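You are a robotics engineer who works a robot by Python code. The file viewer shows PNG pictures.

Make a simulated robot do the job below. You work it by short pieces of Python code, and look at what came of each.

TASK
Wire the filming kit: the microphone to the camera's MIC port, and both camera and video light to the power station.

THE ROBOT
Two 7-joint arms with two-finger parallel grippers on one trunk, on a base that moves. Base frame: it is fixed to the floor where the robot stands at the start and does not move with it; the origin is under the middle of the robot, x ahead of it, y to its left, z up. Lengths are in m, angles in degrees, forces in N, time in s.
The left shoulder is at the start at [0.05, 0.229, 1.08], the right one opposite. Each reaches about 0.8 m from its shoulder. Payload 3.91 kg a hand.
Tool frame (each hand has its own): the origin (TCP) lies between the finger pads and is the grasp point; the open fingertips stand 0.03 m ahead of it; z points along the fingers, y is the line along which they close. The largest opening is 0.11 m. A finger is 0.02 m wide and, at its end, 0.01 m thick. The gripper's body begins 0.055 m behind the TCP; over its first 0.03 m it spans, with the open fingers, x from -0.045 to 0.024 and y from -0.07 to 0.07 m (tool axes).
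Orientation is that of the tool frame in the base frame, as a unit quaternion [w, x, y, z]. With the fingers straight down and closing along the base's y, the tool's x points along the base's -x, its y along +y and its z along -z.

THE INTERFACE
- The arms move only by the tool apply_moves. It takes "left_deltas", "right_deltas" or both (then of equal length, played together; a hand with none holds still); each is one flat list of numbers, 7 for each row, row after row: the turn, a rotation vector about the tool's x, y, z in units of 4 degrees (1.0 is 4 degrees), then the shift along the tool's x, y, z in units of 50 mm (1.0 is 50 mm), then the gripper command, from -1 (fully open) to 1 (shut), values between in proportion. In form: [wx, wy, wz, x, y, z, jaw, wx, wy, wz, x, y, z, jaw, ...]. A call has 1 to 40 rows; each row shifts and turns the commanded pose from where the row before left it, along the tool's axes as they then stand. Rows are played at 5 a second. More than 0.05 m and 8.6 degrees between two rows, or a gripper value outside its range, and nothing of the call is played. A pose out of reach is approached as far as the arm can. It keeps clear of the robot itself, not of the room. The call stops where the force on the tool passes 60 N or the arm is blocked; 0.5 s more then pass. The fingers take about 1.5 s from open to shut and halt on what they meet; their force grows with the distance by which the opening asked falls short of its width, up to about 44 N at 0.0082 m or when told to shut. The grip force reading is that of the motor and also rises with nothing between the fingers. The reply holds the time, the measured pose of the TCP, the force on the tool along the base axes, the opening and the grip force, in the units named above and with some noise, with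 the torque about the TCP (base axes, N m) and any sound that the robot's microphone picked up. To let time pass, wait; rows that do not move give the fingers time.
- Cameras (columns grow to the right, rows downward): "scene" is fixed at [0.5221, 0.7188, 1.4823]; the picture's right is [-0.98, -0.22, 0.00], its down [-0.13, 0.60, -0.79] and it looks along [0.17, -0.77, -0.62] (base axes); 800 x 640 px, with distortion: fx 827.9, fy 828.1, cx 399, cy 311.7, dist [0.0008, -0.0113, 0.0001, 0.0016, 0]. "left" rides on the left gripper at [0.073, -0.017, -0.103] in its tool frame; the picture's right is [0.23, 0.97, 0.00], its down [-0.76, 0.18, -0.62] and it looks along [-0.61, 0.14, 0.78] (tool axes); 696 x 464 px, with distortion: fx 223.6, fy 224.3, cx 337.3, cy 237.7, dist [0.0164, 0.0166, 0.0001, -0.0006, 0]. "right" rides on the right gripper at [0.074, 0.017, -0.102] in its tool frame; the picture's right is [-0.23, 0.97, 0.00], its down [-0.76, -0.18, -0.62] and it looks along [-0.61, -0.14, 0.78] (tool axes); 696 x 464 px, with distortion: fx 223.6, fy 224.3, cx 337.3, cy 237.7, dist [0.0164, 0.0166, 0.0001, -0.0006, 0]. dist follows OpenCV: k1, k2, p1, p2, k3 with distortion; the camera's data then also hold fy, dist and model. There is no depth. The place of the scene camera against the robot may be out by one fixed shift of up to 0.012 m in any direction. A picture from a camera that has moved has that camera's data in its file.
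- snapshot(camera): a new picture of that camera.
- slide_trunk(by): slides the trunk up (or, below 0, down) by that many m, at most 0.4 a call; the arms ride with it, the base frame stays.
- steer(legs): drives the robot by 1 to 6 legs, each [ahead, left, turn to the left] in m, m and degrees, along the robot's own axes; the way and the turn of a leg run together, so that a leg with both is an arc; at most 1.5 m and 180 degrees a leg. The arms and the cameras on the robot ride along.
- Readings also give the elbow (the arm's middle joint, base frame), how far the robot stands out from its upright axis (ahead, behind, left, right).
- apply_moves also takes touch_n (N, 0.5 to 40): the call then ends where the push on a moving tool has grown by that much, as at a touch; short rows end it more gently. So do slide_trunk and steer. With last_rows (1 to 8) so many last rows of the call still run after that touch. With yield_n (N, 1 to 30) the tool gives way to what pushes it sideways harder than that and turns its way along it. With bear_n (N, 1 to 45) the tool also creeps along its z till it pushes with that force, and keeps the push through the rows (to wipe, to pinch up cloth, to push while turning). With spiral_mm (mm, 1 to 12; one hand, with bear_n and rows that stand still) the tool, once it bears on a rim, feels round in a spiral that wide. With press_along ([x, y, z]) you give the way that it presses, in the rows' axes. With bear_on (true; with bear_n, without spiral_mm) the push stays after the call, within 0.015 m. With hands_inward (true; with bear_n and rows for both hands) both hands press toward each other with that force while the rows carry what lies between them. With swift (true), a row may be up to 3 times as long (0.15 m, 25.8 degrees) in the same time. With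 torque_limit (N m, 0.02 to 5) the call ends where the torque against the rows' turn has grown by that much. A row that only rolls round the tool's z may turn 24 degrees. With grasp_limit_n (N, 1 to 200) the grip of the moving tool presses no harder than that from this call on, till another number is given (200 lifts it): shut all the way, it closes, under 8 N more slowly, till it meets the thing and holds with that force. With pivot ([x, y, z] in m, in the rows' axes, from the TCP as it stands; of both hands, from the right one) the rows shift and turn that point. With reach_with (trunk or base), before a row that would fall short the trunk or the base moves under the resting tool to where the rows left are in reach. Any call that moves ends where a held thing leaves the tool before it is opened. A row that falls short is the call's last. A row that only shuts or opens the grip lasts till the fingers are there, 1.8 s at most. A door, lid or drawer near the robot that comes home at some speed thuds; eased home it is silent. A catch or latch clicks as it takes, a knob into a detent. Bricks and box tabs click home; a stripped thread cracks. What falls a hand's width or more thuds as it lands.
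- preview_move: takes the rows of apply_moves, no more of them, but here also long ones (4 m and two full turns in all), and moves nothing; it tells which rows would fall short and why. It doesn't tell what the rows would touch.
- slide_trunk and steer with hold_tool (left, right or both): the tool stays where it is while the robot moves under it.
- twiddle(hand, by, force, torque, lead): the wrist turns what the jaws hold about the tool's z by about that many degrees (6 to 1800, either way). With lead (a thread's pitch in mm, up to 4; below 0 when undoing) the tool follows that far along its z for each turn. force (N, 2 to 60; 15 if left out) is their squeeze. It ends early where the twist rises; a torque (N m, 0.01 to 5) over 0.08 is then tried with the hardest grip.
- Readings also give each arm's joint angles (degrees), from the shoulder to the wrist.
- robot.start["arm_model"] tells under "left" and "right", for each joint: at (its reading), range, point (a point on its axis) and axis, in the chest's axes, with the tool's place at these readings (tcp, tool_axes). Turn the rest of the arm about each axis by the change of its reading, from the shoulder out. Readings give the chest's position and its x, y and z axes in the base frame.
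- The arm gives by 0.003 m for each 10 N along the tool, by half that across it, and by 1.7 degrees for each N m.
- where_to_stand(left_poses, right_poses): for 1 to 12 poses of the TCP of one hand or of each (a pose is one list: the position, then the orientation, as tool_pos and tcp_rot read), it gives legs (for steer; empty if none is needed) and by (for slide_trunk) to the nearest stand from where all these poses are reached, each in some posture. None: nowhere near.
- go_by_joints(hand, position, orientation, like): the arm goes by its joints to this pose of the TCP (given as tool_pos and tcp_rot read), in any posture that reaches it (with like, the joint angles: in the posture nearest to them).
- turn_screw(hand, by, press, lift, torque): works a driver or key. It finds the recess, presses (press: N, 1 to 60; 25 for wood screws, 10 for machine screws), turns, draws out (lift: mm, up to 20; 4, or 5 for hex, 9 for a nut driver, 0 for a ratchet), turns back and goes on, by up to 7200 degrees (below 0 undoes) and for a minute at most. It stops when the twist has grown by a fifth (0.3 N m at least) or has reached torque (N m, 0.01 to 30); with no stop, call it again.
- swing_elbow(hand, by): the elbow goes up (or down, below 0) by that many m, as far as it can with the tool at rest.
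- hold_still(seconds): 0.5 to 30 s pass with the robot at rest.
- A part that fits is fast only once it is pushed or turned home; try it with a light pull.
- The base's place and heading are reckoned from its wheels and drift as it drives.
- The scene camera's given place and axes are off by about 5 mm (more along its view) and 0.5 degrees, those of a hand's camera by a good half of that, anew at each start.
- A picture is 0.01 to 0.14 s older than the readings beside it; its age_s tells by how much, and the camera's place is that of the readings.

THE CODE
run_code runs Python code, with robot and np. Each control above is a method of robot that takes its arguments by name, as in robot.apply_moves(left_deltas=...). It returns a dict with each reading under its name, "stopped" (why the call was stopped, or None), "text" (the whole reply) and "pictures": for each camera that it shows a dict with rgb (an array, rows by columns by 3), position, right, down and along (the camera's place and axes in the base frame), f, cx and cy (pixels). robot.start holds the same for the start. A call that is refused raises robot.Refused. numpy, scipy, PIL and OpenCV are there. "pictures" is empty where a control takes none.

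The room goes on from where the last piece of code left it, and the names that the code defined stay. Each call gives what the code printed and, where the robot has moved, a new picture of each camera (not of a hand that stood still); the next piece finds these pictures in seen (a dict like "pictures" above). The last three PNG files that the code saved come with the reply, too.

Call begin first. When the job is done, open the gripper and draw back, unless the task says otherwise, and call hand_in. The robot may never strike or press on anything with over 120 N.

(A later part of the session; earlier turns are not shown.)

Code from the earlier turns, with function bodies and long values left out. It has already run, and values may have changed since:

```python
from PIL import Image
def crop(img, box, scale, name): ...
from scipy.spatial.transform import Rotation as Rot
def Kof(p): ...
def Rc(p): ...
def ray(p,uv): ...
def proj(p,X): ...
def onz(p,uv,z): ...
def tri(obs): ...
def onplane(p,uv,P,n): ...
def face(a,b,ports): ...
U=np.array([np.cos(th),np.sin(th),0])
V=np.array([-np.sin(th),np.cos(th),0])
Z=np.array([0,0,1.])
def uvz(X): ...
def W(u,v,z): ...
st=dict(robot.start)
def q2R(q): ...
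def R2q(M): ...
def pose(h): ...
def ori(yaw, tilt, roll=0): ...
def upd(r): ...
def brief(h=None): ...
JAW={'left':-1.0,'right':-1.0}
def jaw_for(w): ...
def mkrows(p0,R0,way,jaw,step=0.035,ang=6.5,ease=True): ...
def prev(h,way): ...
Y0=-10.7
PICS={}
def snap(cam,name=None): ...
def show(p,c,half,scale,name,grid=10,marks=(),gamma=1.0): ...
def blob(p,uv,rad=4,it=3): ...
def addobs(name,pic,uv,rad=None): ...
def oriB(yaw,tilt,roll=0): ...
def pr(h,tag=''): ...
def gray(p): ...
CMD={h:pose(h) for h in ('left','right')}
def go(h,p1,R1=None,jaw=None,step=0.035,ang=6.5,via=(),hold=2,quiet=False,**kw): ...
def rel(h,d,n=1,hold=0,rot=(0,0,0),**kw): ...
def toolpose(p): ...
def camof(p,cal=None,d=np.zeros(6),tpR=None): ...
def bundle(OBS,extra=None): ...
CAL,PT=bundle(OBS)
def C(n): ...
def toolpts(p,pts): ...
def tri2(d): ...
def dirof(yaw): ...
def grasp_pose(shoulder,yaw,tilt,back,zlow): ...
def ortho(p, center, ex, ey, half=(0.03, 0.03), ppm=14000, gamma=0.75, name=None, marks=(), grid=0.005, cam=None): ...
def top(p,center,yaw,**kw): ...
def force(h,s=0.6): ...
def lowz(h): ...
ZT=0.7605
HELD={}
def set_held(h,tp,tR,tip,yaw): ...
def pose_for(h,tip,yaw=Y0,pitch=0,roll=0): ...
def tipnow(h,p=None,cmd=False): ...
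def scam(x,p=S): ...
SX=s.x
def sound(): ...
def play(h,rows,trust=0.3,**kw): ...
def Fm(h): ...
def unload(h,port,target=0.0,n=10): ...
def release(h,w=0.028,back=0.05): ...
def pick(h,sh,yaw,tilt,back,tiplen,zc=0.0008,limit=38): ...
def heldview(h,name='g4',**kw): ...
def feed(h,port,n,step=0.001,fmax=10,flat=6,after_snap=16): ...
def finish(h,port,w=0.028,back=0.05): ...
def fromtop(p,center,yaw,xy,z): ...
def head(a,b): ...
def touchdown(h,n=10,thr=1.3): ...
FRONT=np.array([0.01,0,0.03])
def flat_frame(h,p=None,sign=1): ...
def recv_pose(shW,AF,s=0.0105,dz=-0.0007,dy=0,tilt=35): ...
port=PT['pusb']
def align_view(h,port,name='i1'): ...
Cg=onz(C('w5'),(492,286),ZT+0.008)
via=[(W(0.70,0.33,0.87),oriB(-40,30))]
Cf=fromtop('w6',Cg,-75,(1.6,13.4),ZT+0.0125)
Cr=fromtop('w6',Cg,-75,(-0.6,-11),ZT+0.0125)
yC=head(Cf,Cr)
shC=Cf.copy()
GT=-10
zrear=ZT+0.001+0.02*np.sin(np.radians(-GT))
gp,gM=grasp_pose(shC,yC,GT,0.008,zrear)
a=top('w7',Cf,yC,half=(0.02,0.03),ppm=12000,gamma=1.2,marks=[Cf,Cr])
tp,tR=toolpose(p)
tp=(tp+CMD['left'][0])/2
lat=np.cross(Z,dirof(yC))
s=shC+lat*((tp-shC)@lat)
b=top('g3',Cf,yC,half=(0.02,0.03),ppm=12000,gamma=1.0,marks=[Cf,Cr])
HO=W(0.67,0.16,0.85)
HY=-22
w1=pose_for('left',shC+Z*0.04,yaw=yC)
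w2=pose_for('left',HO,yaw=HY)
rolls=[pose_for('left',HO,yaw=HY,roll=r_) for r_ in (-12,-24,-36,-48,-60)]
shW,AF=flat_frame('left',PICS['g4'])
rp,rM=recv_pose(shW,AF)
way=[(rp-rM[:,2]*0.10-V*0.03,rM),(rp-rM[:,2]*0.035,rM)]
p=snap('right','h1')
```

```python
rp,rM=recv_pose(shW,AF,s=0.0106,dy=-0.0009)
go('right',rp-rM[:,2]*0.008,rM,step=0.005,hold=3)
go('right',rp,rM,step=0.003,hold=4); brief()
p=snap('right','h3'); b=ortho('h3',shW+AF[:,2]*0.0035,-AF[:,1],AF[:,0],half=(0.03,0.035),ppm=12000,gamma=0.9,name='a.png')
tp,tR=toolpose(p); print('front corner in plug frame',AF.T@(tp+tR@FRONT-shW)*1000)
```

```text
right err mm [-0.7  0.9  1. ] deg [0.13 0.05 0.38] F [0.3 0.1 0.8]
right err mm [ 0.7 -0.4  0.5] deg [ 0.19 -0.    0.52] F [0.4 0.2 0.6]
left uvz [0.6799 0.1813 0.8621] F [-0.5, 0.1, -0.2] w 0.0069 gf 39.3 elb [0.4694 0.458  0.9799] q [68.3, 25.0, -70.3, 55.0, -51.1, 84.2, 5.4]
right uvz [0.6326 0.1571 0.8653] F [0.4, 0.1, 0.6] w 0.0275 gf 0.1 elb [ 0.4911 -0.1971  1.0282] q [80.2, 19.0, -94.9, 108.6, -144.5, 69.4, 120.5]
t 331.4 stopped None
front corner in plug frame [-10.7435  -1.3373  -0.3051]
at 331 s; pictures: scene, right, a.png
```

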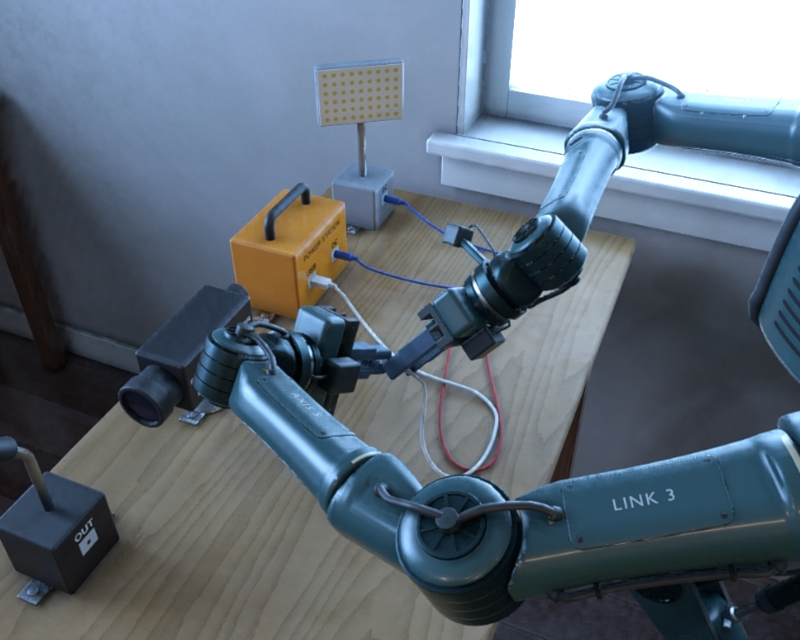

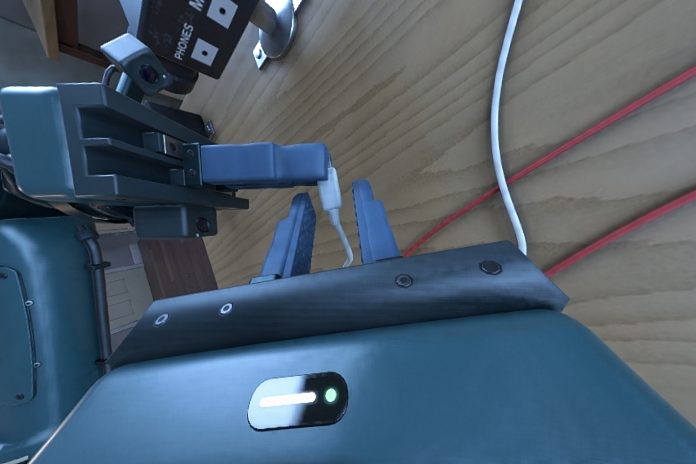

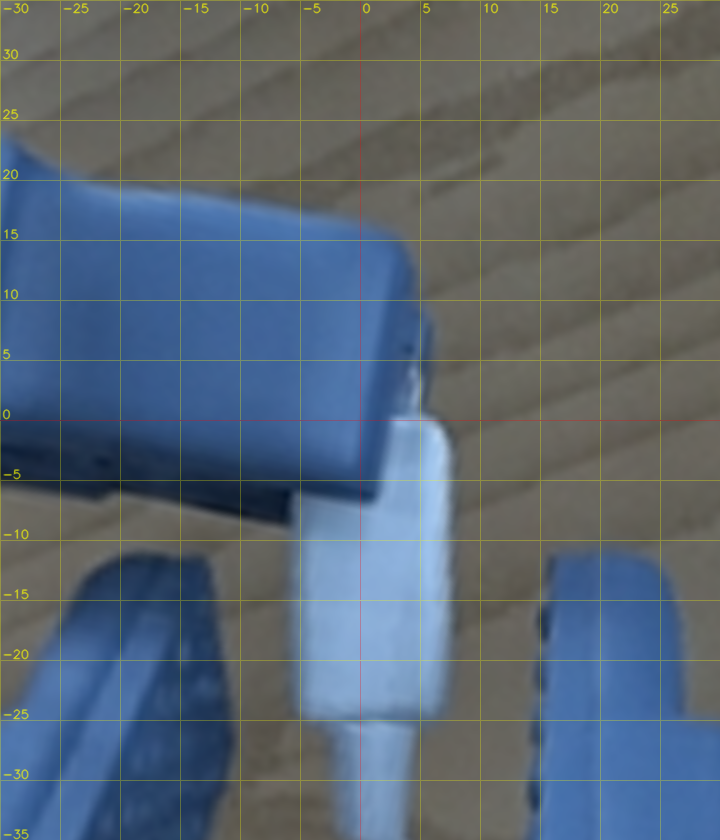

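```python
rel('right',uvz(AF@np.array([0.0008,0.0005,0.0])),n=1,hold=4,trust=0)
JAW['right']=1.0; rel('right',(0,0,0),n=7,grasp_limit_n=200,trust=0); brief()
p=snap('right','h4'); a=ortho('h4',shW+AF[:,2]*0.0035,-AF[:,1],AF[:,0],half=(0.025,0.03),ppm=12000,gamma=0.9)
if 0.010<st['right_grip_width']<0.015:
    pl=snap('left','h4l'); s2,A2=flat_frame('left',pl)
    tp,tR=toolpose(p); 
    tipW=s2+A2[:,0]*0.0072
    t=tR.T@(tipW-tp); print('tip in right tool',t*1000, np.degrees(Rot.from_matrix((tR.T@A2)@oriB(0,35)).as_rotvec()))
    t[1]=0; HELD['right']=(t,oriB(0,35).T)
    JAW['left']=jaw_for(0.034); rel('left',(0,0,0),n=5,trust=0); brief()
    CMD['left']=pose('left'); lp,lM=CMD['left']
    go('left',lp-lM[:,2]*0.035-AF[:,0]*0.0,lM,step=0.006,hold=4)
    p=snap('right','h5'); q=snap('left','h5l')
    b=heldview('right','h5',half=(0.025,0.03),ppm=12000,gamma=0.9)
    Image.fromarray(np.hstack([a,b])).save('a.png')
    A=toolpose(PICS['h5'])[1]@HELD['right'][1]
    ortho('h5l',tipnow('right',PICS['h5']),-A[:,0],A[:,2],half=(0.035,0.02),name='b.png');
```

```text
left uvz [0.6799 0.1812 0.862 ] F [-0.2, -0.8, -0.4] w 0.0069 gf 38.7 elb [0.4694 0.458  0.9799] q [68.3, 25.0, -70.3, 55.0, -51.1, 84.2, 5.4]
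right uvz [0.6319 0.1577 0.8661] F [-0.1, 0.9, 0.4] w 0.0119 gf 43.7 elb [ 0.4907 -0.1995  1.0278] q [80.2, 18.7, -94.8, 108.3, -144.6, 69.8, 120.9]
t 334.5 stopped None
tip in right tool [24.7973 -1.0217 39.6599] [ 0.0896 -0.0521 -0.1151]
left uvz [0.6799 0.1812 0.862 ] F [0.4, 0.0, -0.1] w 0.0338 gf 0.1 elb [0.4694 0.458  0.9799] q [68.3, 25.0, -70.3, 55.0, -51.1, 84.2, 5.4]
right uvz [0.6319 0.1577 0.866 ] F [-0.5, -0.4, -0.4] w 0.0119 gf 43.7 elb [ 0.4937 -0.1956  1.0283] q [80.2, 18.7, -94.8, 108.3, -144.6, 69.8, 120.9]
t 336.1 stopped None
left err mm [ 1.3 -1.4  1. ] deg [0. 0. 0.] F [-0.2 -0.5 -0.1]
at 338 s; pictures: scene, right, left, a.png, b.png
```

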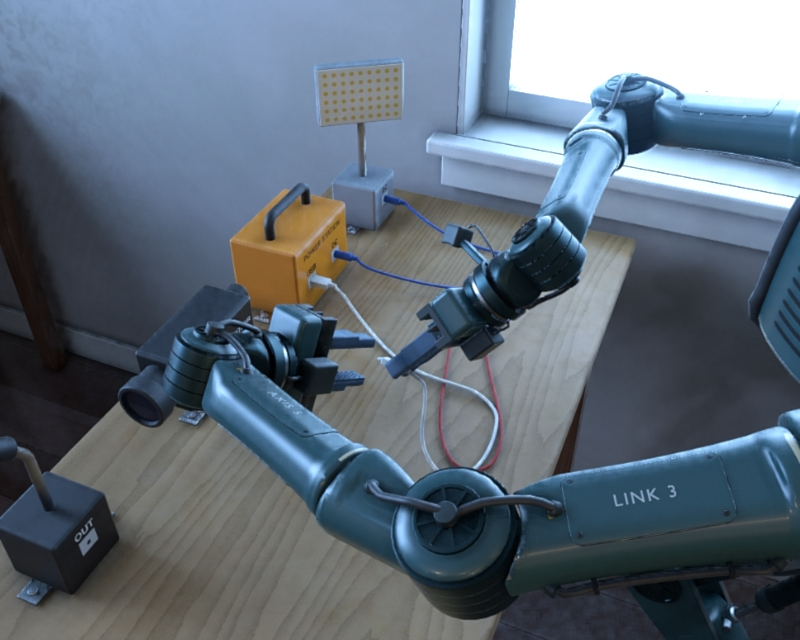

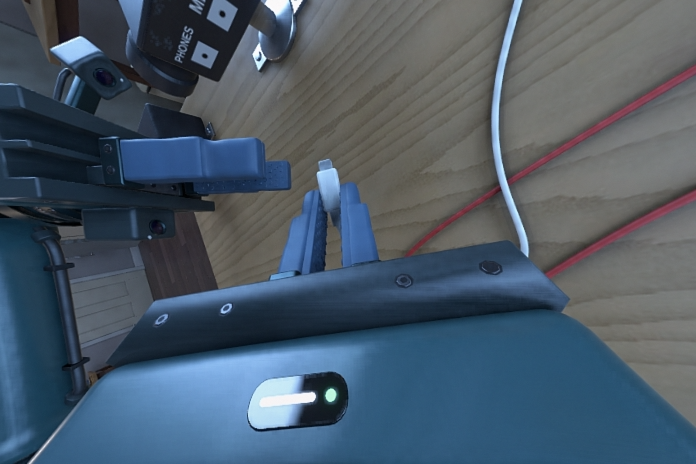

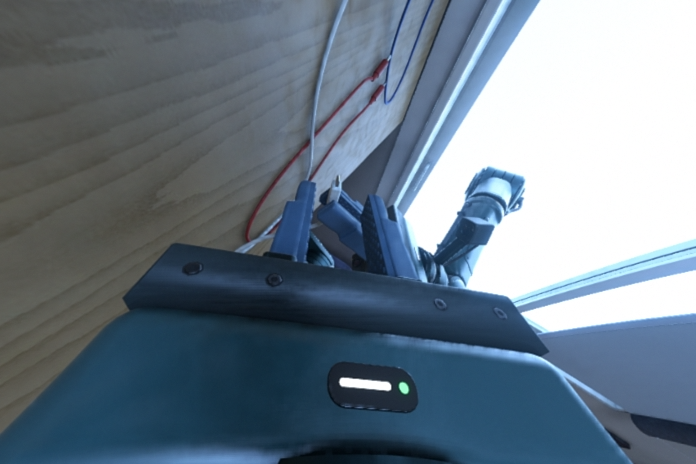

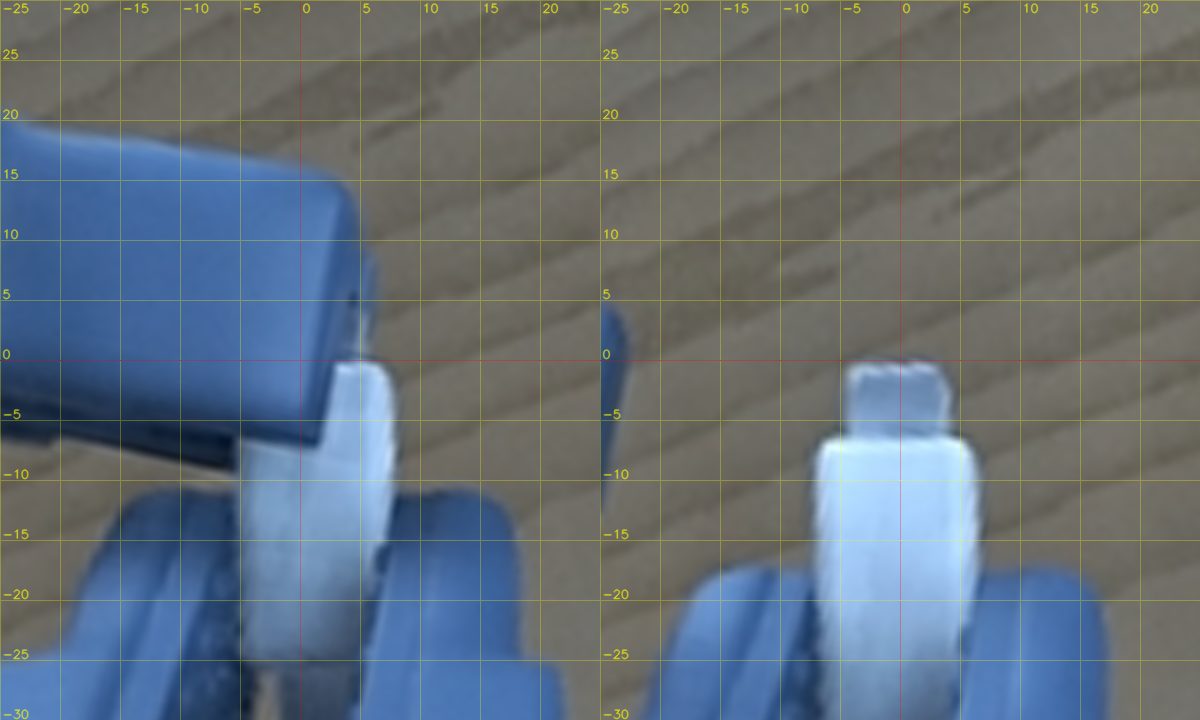

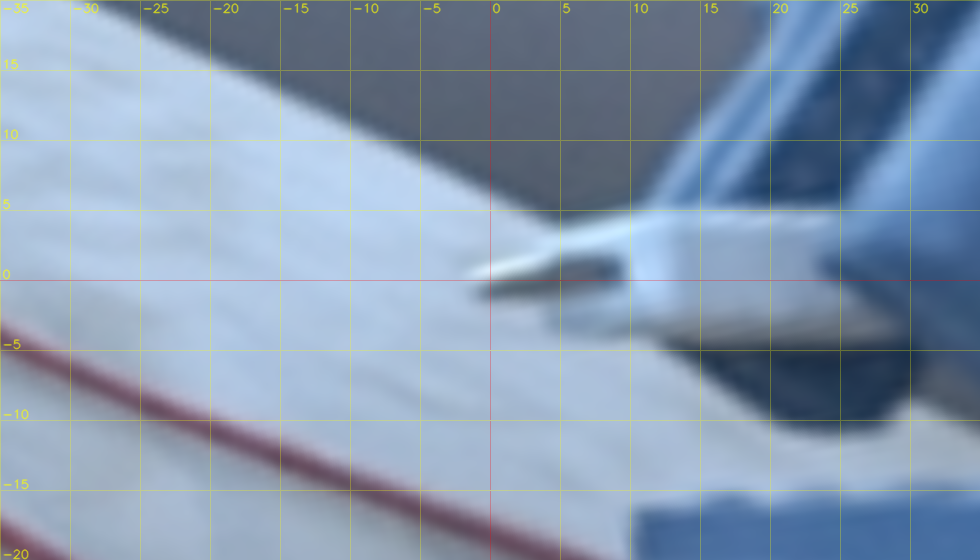

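```python
lp,lM=CMD['left']
way=[(lp-U*0.025+V*0.04+Z*0.02,lM),(W(0.68,0.33,0.90),oriB(-20,15,-20)),(W(0.73,0.43,0.86),oriB(Y0,45))]
prev('left',way); go('left',*way[-1],via=way[:-1],step=0.025); brief('left')
t,A=HELD['right']; HELD['right']=(t+A@np.array([-0.0002,0.0002,0.0002]),A)
port=PT['cpow']
tip0=tipnow('right',cmd=True)
way=[pose_for('right',tip0,yaw=HY,roll=r_) for r_ in (20,10,0)]+[pose_for('right',port-U*0.035+Z*0.004),pose_for('right',port-U*0.005+Z*0.0007)]
prev('right',way+[pose_for('right',port+U*0.018)]); go('right',*way[-1],via=way[:-1],step=0.01,ang=4,hold=4); brief('right')
align_view('right',port)
```

```text
every row is in reach
left err mm [ 0.9  0.9 -0.8] deg [-0.29 -0.22 -0.34] F [-1.1 -0.1 -0.1]
left uvz [0.7309 0.4309 0.8592] F [-1.1, 0.1, -0.1] w 0.0338 gf 0.2 elb [0.3551 0.6084 1.0376] q [75.0, 62.4, -86.6, 101.9, -135.1, 50.0, 55.6]
t 342.2 stopped None
every row is in reach
right err mm [-1.3 -1.4 -0.7] deg [-0.08 -0.08 -0.15] F [-0.6  0.6 -0.3]
right uvz [0.7983 0.1714 0.8515] F [-0.5, 0.7, -0.3] w 0.0119 gf 43.1 elb [ 0.5017 -0.0587  1.0503] q [84.6, -6.9, -96.8, 47.6, -121.4, 63.7, 64.5]
t 348.5 stopped None
tip-port [-7.7 -2.2 -0.4] cmd [-5.4 -0.4  0.5]
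at 349 s; pictures: scene, right, left, a.png
```

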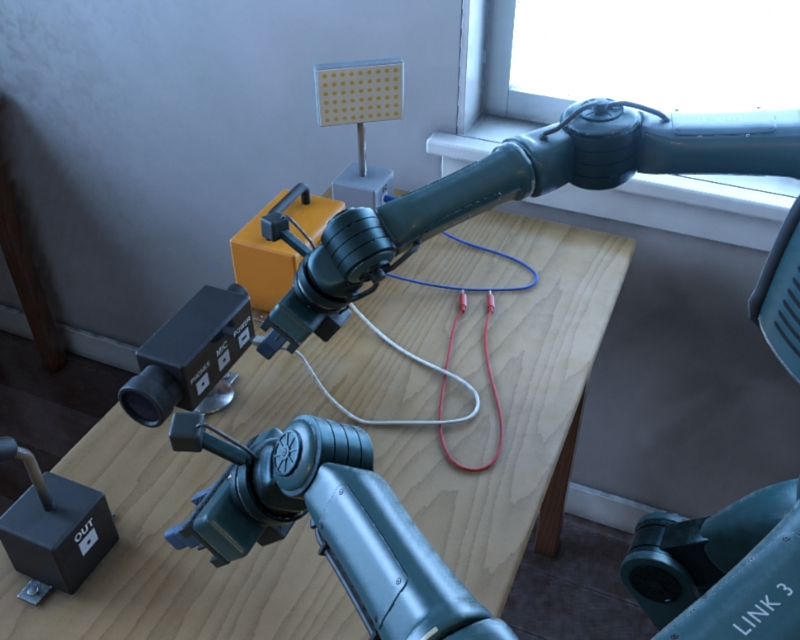

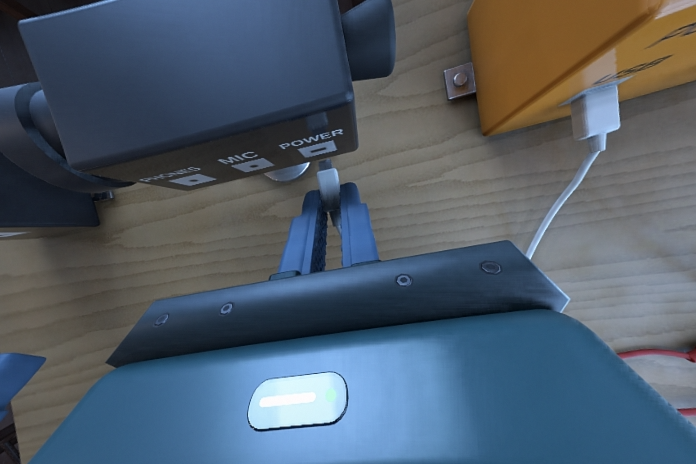

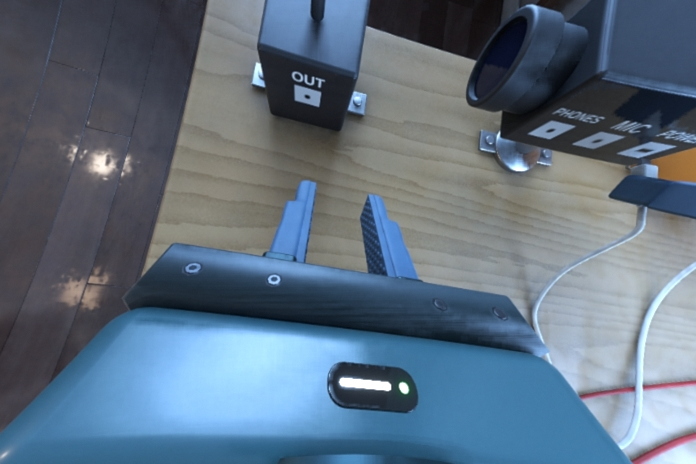

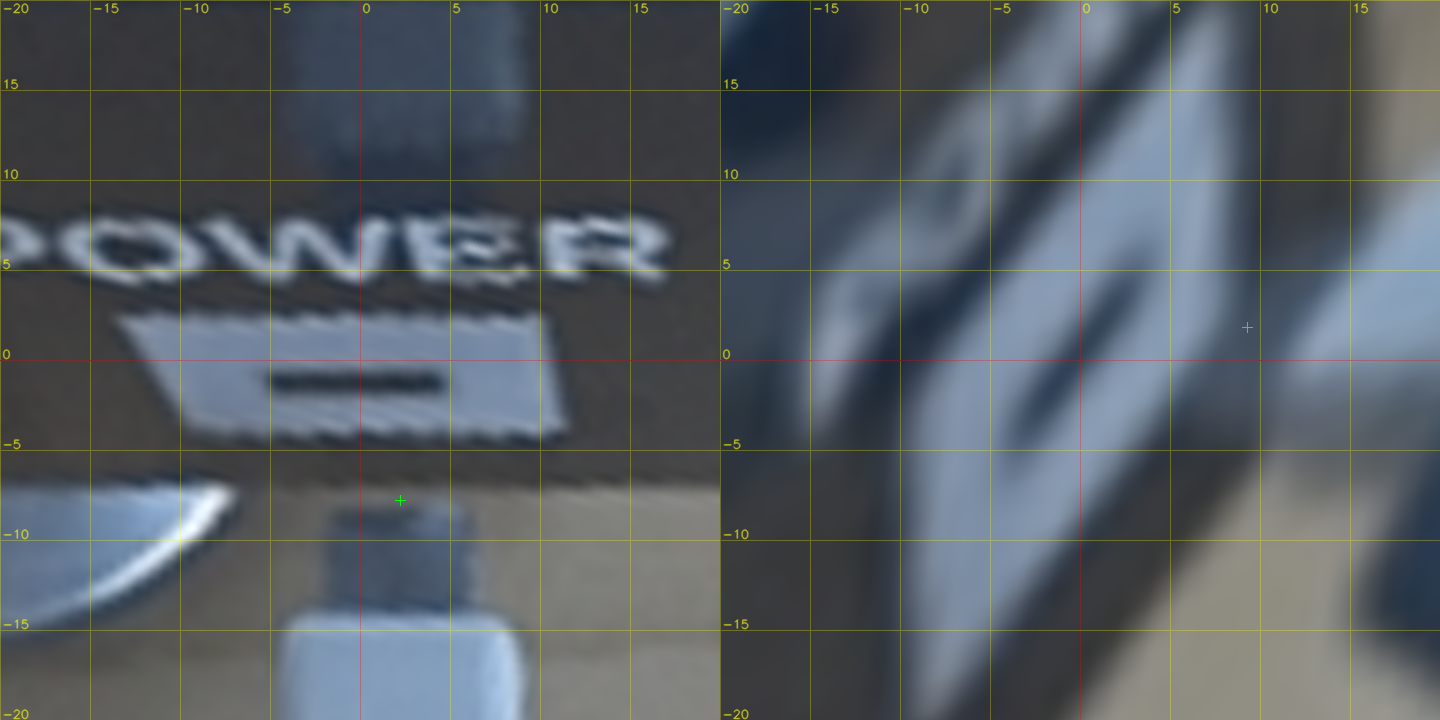

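```python
rel('right',(0.003,0.0022,0.0007),n=3,hold=4,trust=0)
align_view('right',port,'i2')
```

```text
tip-port [-1.7  1.   1.2] cmd [-2.4  1.8  1.2]
at 350 s; pictures: scene, right, a.png
```

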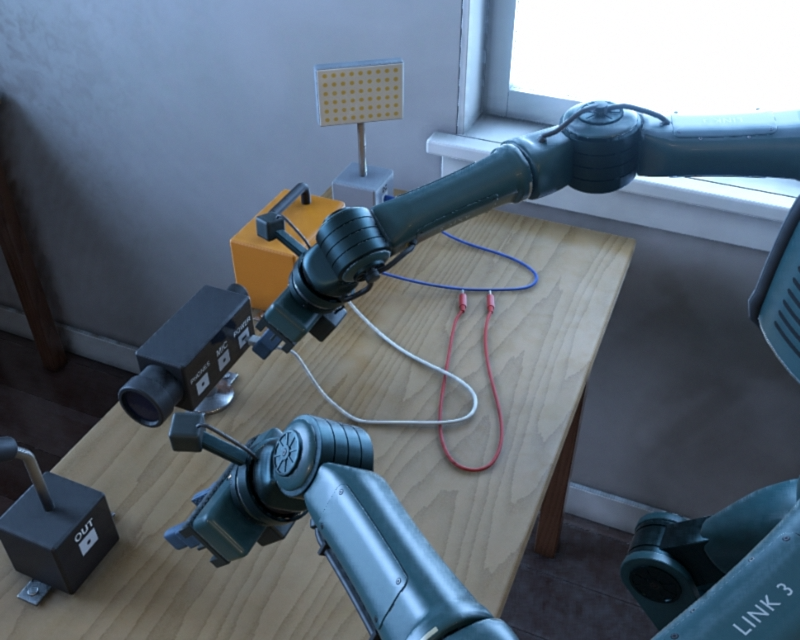

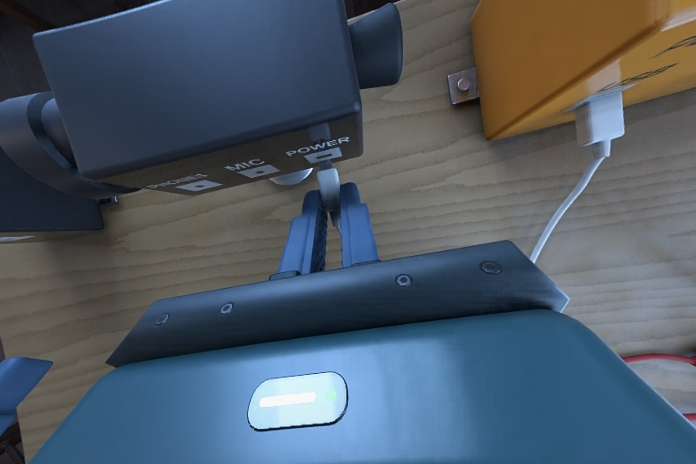

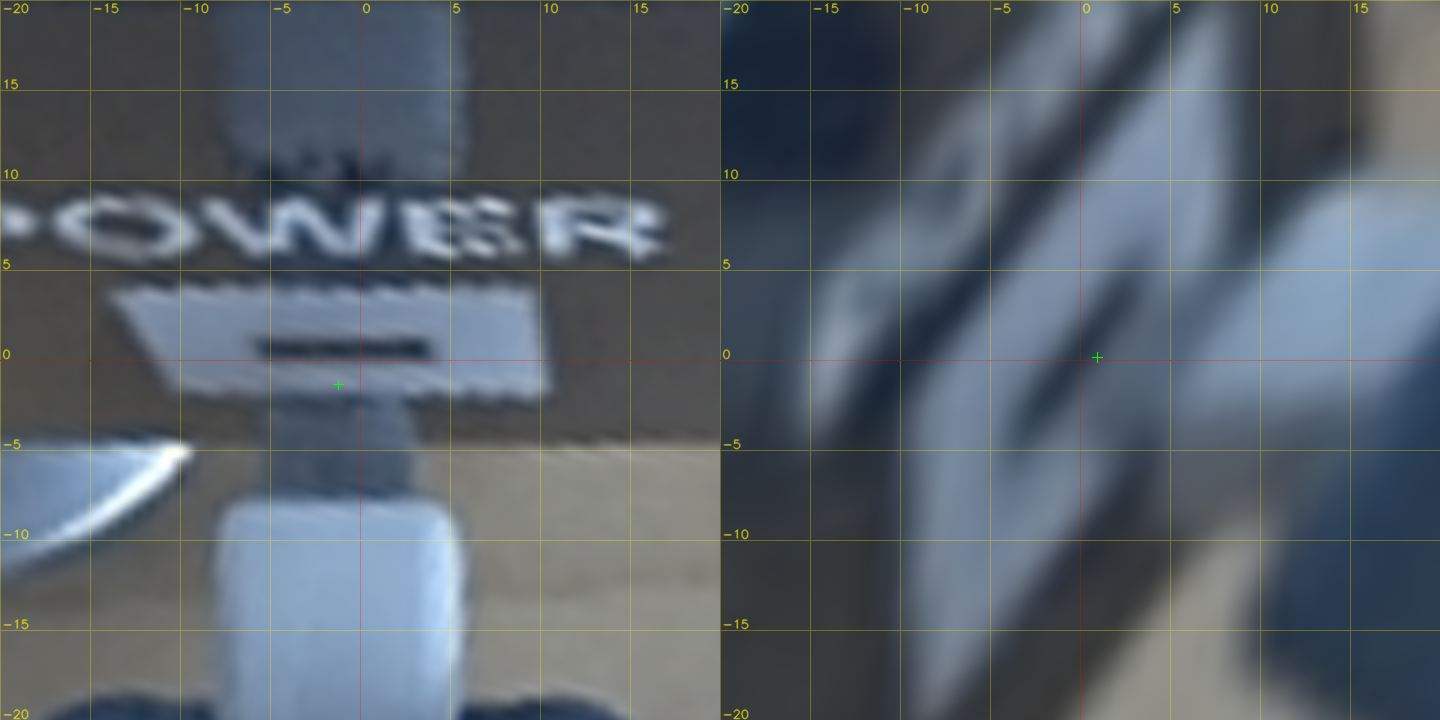

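```python
rel('right',(0.0005,-0.0003,0.0),n=1,hold=2,trust=0)
print(feed('right',port,24,fmax=22,after_snap=17))
p=snap('right','i5'); b=top('i5',port,Y0,half=(0.02,0.02),ppm=18000,marks=[tipnow('right',p)],name='a.png');
```

```text
cmd [-0.9  1.5  1.2] read [-1.1  1.5  1.2] F [-0.2  0.4 -0.5] T [-0.    0.02  0.02]
cmd [0.1 1.5 1.2] read [-0.6  0.2  1.4] F [-0.5 -1.8 -0.3] T [ 0.    0.   -0.04]
cmd [1.1 1.5 1.2] read [1.  1.1 1.7] F [-3.  -1.3  0. ] T [ 0.01  0.05 -0.04]
cmd [2.1 1.5 1.2] read [1.9 0.9 0.8] F [-3.2 -1.  -0.1] T [ 0.01  0.08 -0.02]
cmd [3.1 1.5 1.2] read [1.9 0.9 0.7] F [-5.5 -1.8  0.5] T [-0.02  0.08 -0.07]
cmd [4.1 1.5 1.2] read [2.3 1.1 0.8] F [-8.7 -3.2  1.7] T [-0.05  0.08 -0.12]
cmd [5.1 1.5 1.2] read [2.5 1.2 1.2] F [-8.5 -3.   1.6] T [-0.05  0.07 -0.1 ]
cmd [6.1 1.5 1.2] read [2.4 0.5 1.6] F [-10.2  -4.2   1.2] T [-0.03  0.12 -0.09]
cmd [7.1 1.5 1.2] read [2.7 0.5 1.6] F [-10.6  -3.3   2.6] T [-0.02  0.13 -0.17]
cmd [8.1 1.5 1.2] read [4.1 1.1 1.6] F [-13.   -3.9   2. ] T [-0.08  0.19 -0.19]
   SOUND ['heard: snap']
cmd [9.1 1.5 1.2] read [6.2 1.2 1.9] F [-8.9 -4.2  2.3] T [-0.02  0.11 -0.15]
cmd [10.1  1.5  1.2] read [5.9 1.3 1.5] F [-9.4 -3.6  1.6] T [-0.04  0.1  -0.07]
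cmd [11.1  1.5  1.2] read [6.1 1.3 1.6] F [-11.3  -3.    2.2] T [-0.07  0.14 -0.07]
cmd [12.1  1.5  1.2] read [6.1 1.3 1.6] F [-15.3  -4.8   2.2] T [-0.08  0.19 -0.13]
cmd [13.1  1.5  1.2] read [6.1 1.3 1.7] F [-18.5  -5.6   2.1] T [-0.09  0.22 -0.15]
True
at 364 s; pictures: scene, right, a.png
```

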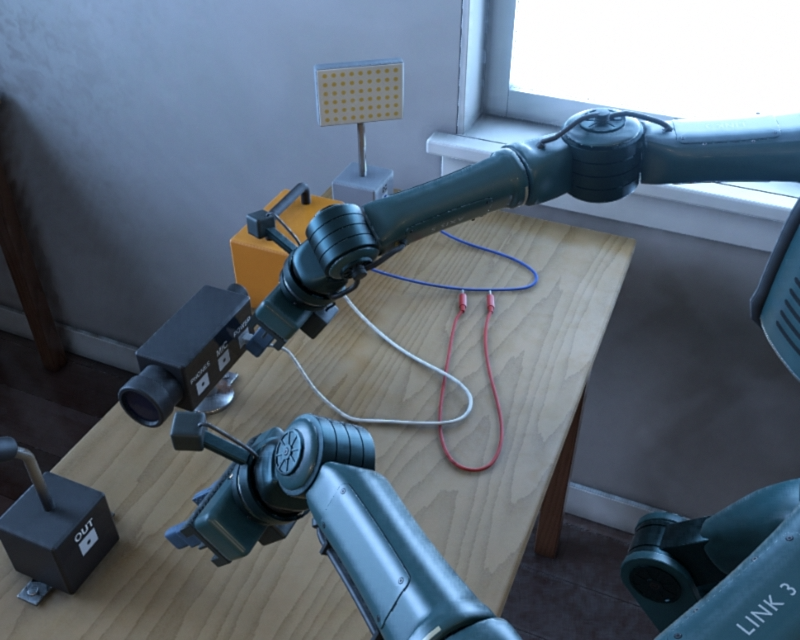

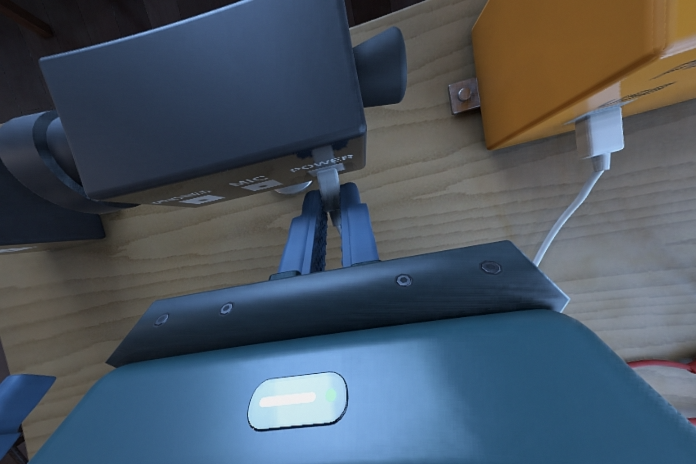

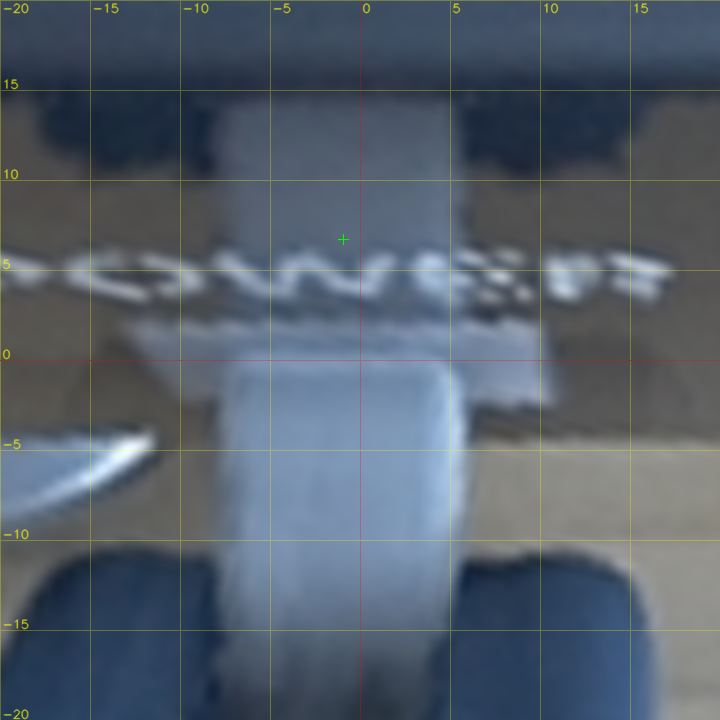

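```python
finish('right',port,w=0.028,back=0.06)
go('right',W(0.62,0.04,0.92),oriB(Y0,25),via=[(W(0.72,0.13,0.92),oriB(Y0,30))],step=0.02,hold=3); p=snap('right','r13')
JAW['right']=-1.0; rel('right',(0,0,0),n=5); p=snap('right','r13')
ps=snap('scene')
ortho(ps,W(0.65,0.10,ZT+0.003),-V,U,cam=scam(SX,ps),half=(0.42,0.24),ppm=1600,grid=0.05,name='a.png',gamma=0.9)
top('r13',W(0.65,0.10,ZT+0.003),Y0,half=(0.3,0.2),ppm=2200,grid=0.05,name='b.png');
```

```text
read [6.1 1.4 1.6] F [-12.1  -3.2   2.4]
read [6.1 1.5 1.5] F [-3.4 -2.1  1.4]
read [6.1 1.5 1.6] F [ 0.5 -0.7  1.5]
pull
read [6.1 1.5 1.5] F [-0.4 -0.3  2. ]
read [6.1 1.3 1.5] F [2.3 1.5 2.5]
back
read [6.  1.4 1.5] F [0.5 0.3 1.5]
read [6.  1.4 1.5] F [ 0.5 -1.1  3.8]
read [6.1 1.5 1.5] F [-2.2 -0.7  3.2]
opened 0.0278 [ 0.2  1.1 -0.4]
right err mm [0.6 0.  0. ] deg [0. 0. 0.] F [-0.8 -0.1  0.1]
right err mm [ 1.3 -1.1 -1.1] deg [-0.28  0.08 -0.18] F [-0.5 -0.2 -0.4]
at 382 s; pictures: scene, right, a.png, b.png
```

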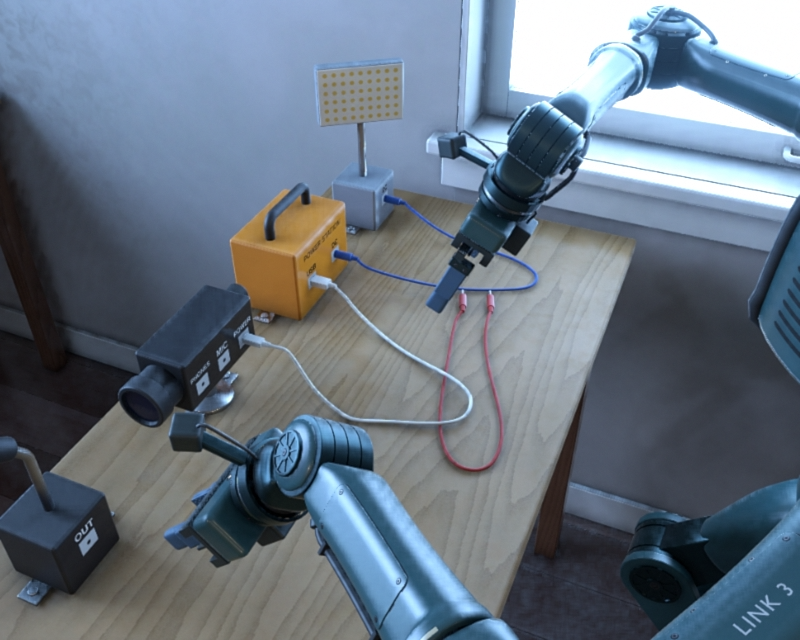

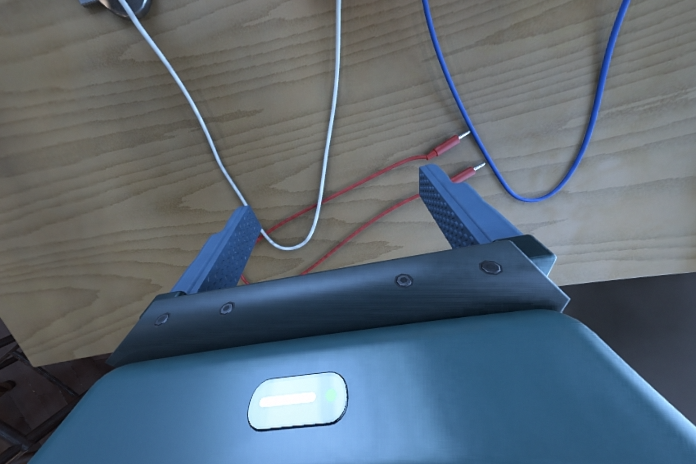

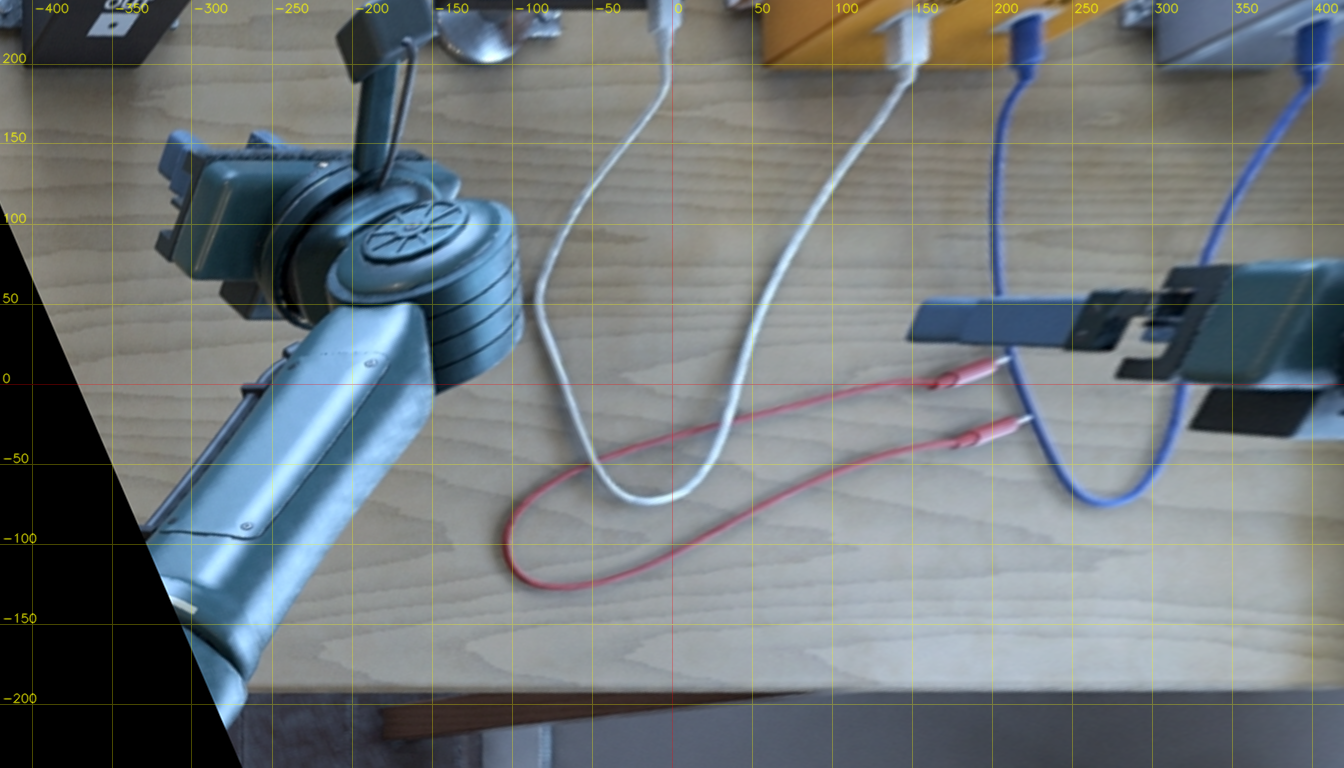

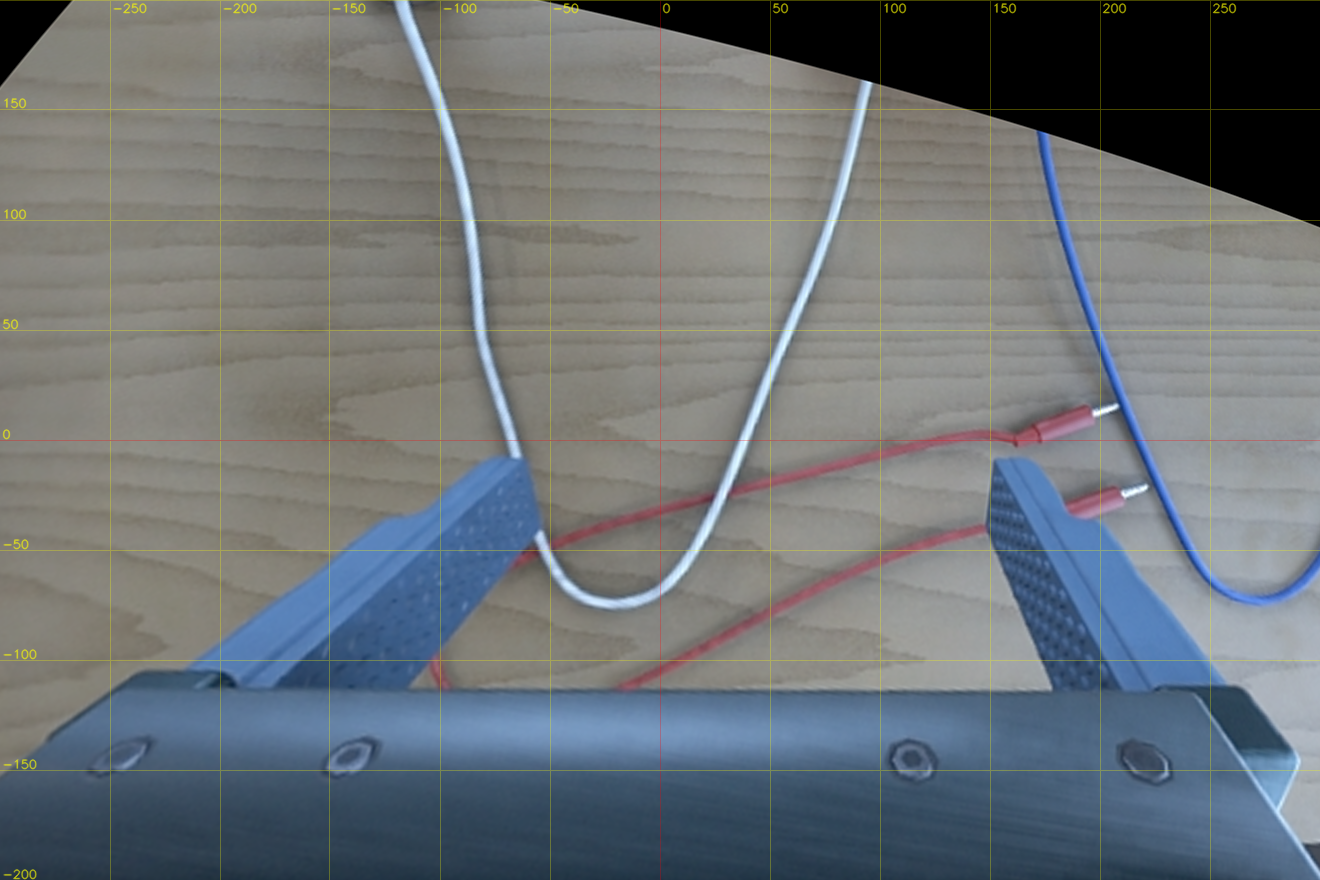

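```python
JAW['right']=jaw_for(0.03)
go('right',W(0.70,-0.15,0.93),oriB(Y0,30),step=0.025); brief('right')
Ub=W(0.552,0.203,ZT+0.002)
JAW['left']=jaw_for(0.026)
tgt=(Ub+Z*0.055,oriB(Y0,0))
via=[(W(0.64,0.33,0.88),oriB(Y0,20))]
prev('left',via+[tgt,(Ub+Z*0.03,oriB(Y0,0)),(W(0.53,0.53,0.81),oriB(Y0,0))])
go('left',*tgt,via=via,step=0.02,hold=4); brief('left')
p=snap('left','u1'); top('u1',Ub,Y0,half=(0.05,0.06),ppm=7000,grid=0.01,name='a.png');
print('table left edge',uvz(onz(C('l8'),(150,130),ZT)),uvz(onz(C('l8'),(112,270),ZT)))
```

```text
right err mm [-1.1 -0.8 -0.4] deg [0.23 0.32 0.19] F [ 0.2  0.5 -0.5]
right uvz [ 0.6989 -0.1508  0.9296] F [0.3, 0.5, -0.5] w 0.0294 gf 0.0 elb [ 0.3907 -0.3603  1.0887] q [92.9, 55.3, -90.7, 103.2, -110.6, 71.6, 51.3]
t 384.3 stopped None
every row is in reach
left err mm [ 2.2 -0.5  1.4] deg [-0.1   0.12 -0.08] F [ 0.3 -0.1  0.6]
left uvz [0.5542 0.2025 0.8189] F [0.3, -0.2, 0.6] w 0.0257 gf 0.1 elb [0.4624 0.4926 1.0192] q [77.8, 32.4, -88.4, 108.9, -101.3, 88.6, 76.5]
t 389.2 stopped None
table left edge [0.8355 0.582  0.7605] [0.7179 0.581  0.7605]
at 389 s; pictures: scene, right, left, a.png
```

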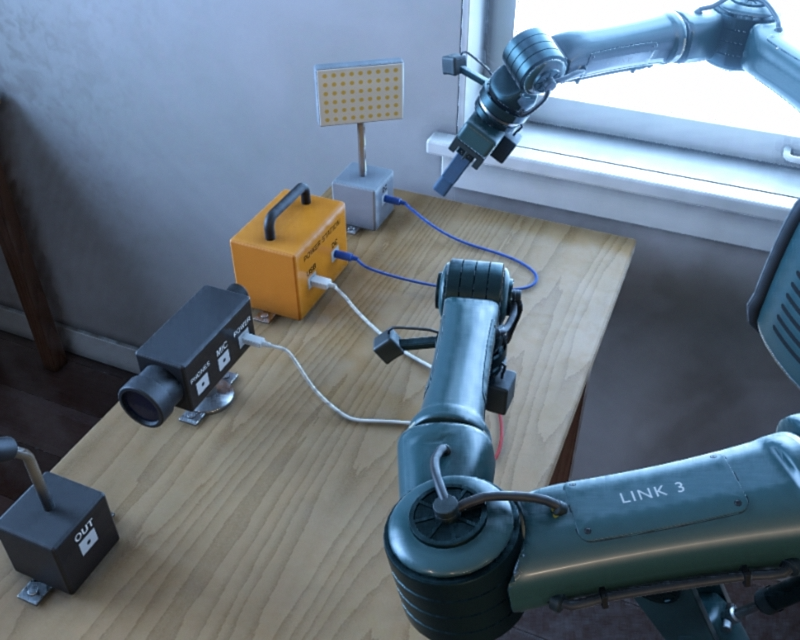

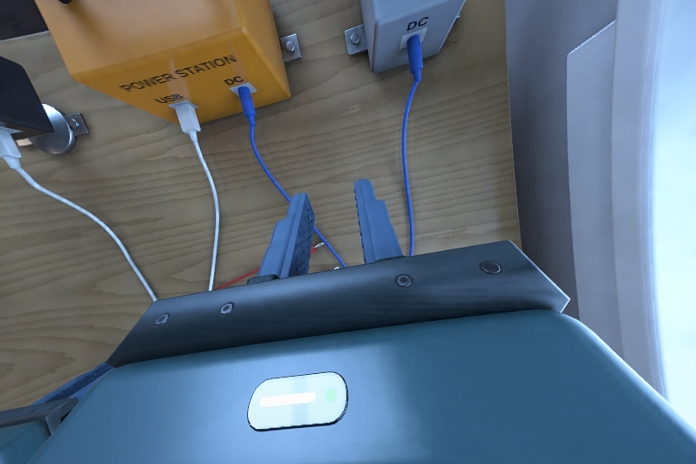

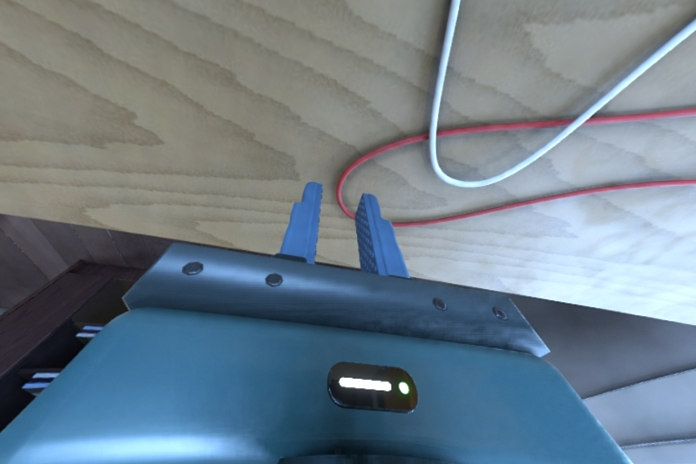

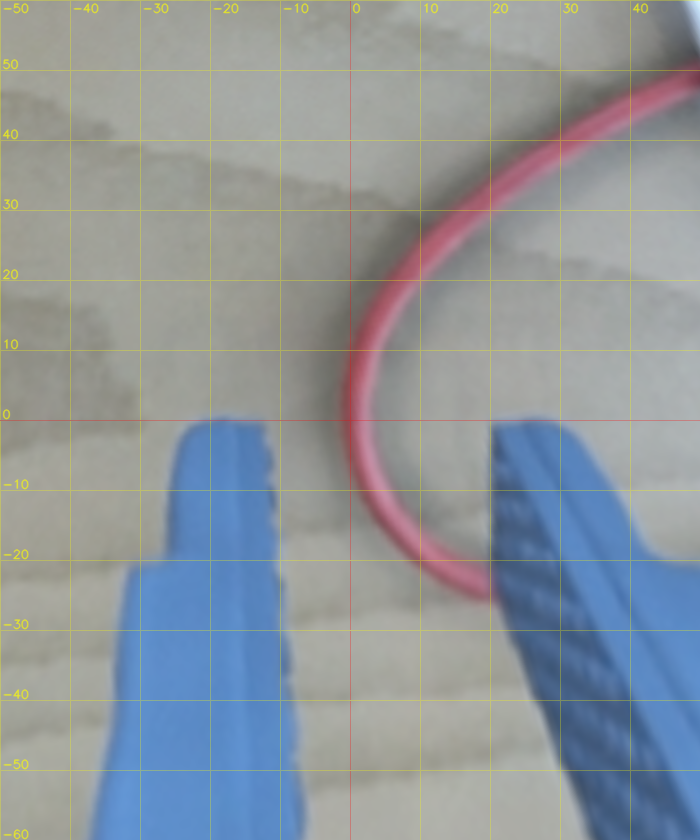

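```python
JAW['left']=jaw_for(0.02)
g=W(0.5545,0.2015,ZT+0.03+0.0007)
go('left',g+Z*0.004,oriB(Y0,0),step=0.006,hold=4); go('left',g,oriB(Y0,0),step=0.002,hold=4)
print('tip above table',(pose('left')[0][2]-0.03-ZT)*1000)
JAW['left']=1.0; rel('left',(0,0,0),n=7,grasp_limit_n=10,trust=0); brief('left')
rel('left',(0,0,0.006),n=2)
go('left',W(0.515,0.36,ZT+0.038),oriB(Y0,0),via=[(W(0.515,0.26,ZT+0.038),oriB(Y0,0))],step=0.008); brief('left')
```

```text
left err mm [ 0.5  2.4 -0.1] deg [-0.1   0.12 -0.08] F [ 0.3 -0.5  0. ]
left err mm [1.1 0.1 0.5] deg [-0.1   0.12 -0.08] F [-0.1  0.8 -0.4]
tip above table 1.1999999999999789
left uvz [0.5556 0.2015 0.7918] F [0.5, 0.4, -0.4] w 0.0036 gf 11.1 elb [0.4636 0.4864 1.0057] q [75.3, 31.6, -90.0, 107.0, -104.2, 86.2, 75.9]
t 395.0 stopped None
left err mm [-1.1  0.3  0.7] deg [0.36 0.2  0.03] F [-0.1 -0.1 -0.1]
left uvz [0.5139 0.3603 0.7992] F [-0.1, -0.1, -0.1] w 0.0036 gf 11.1 elb [0.3511 0.6089 1.028 ] q [73.4, 63.0, -88.7, 122.5, -103.6, 83.1, 60.4]
t 400.7 stopped None
at 401 s; pictures: scene, left
```

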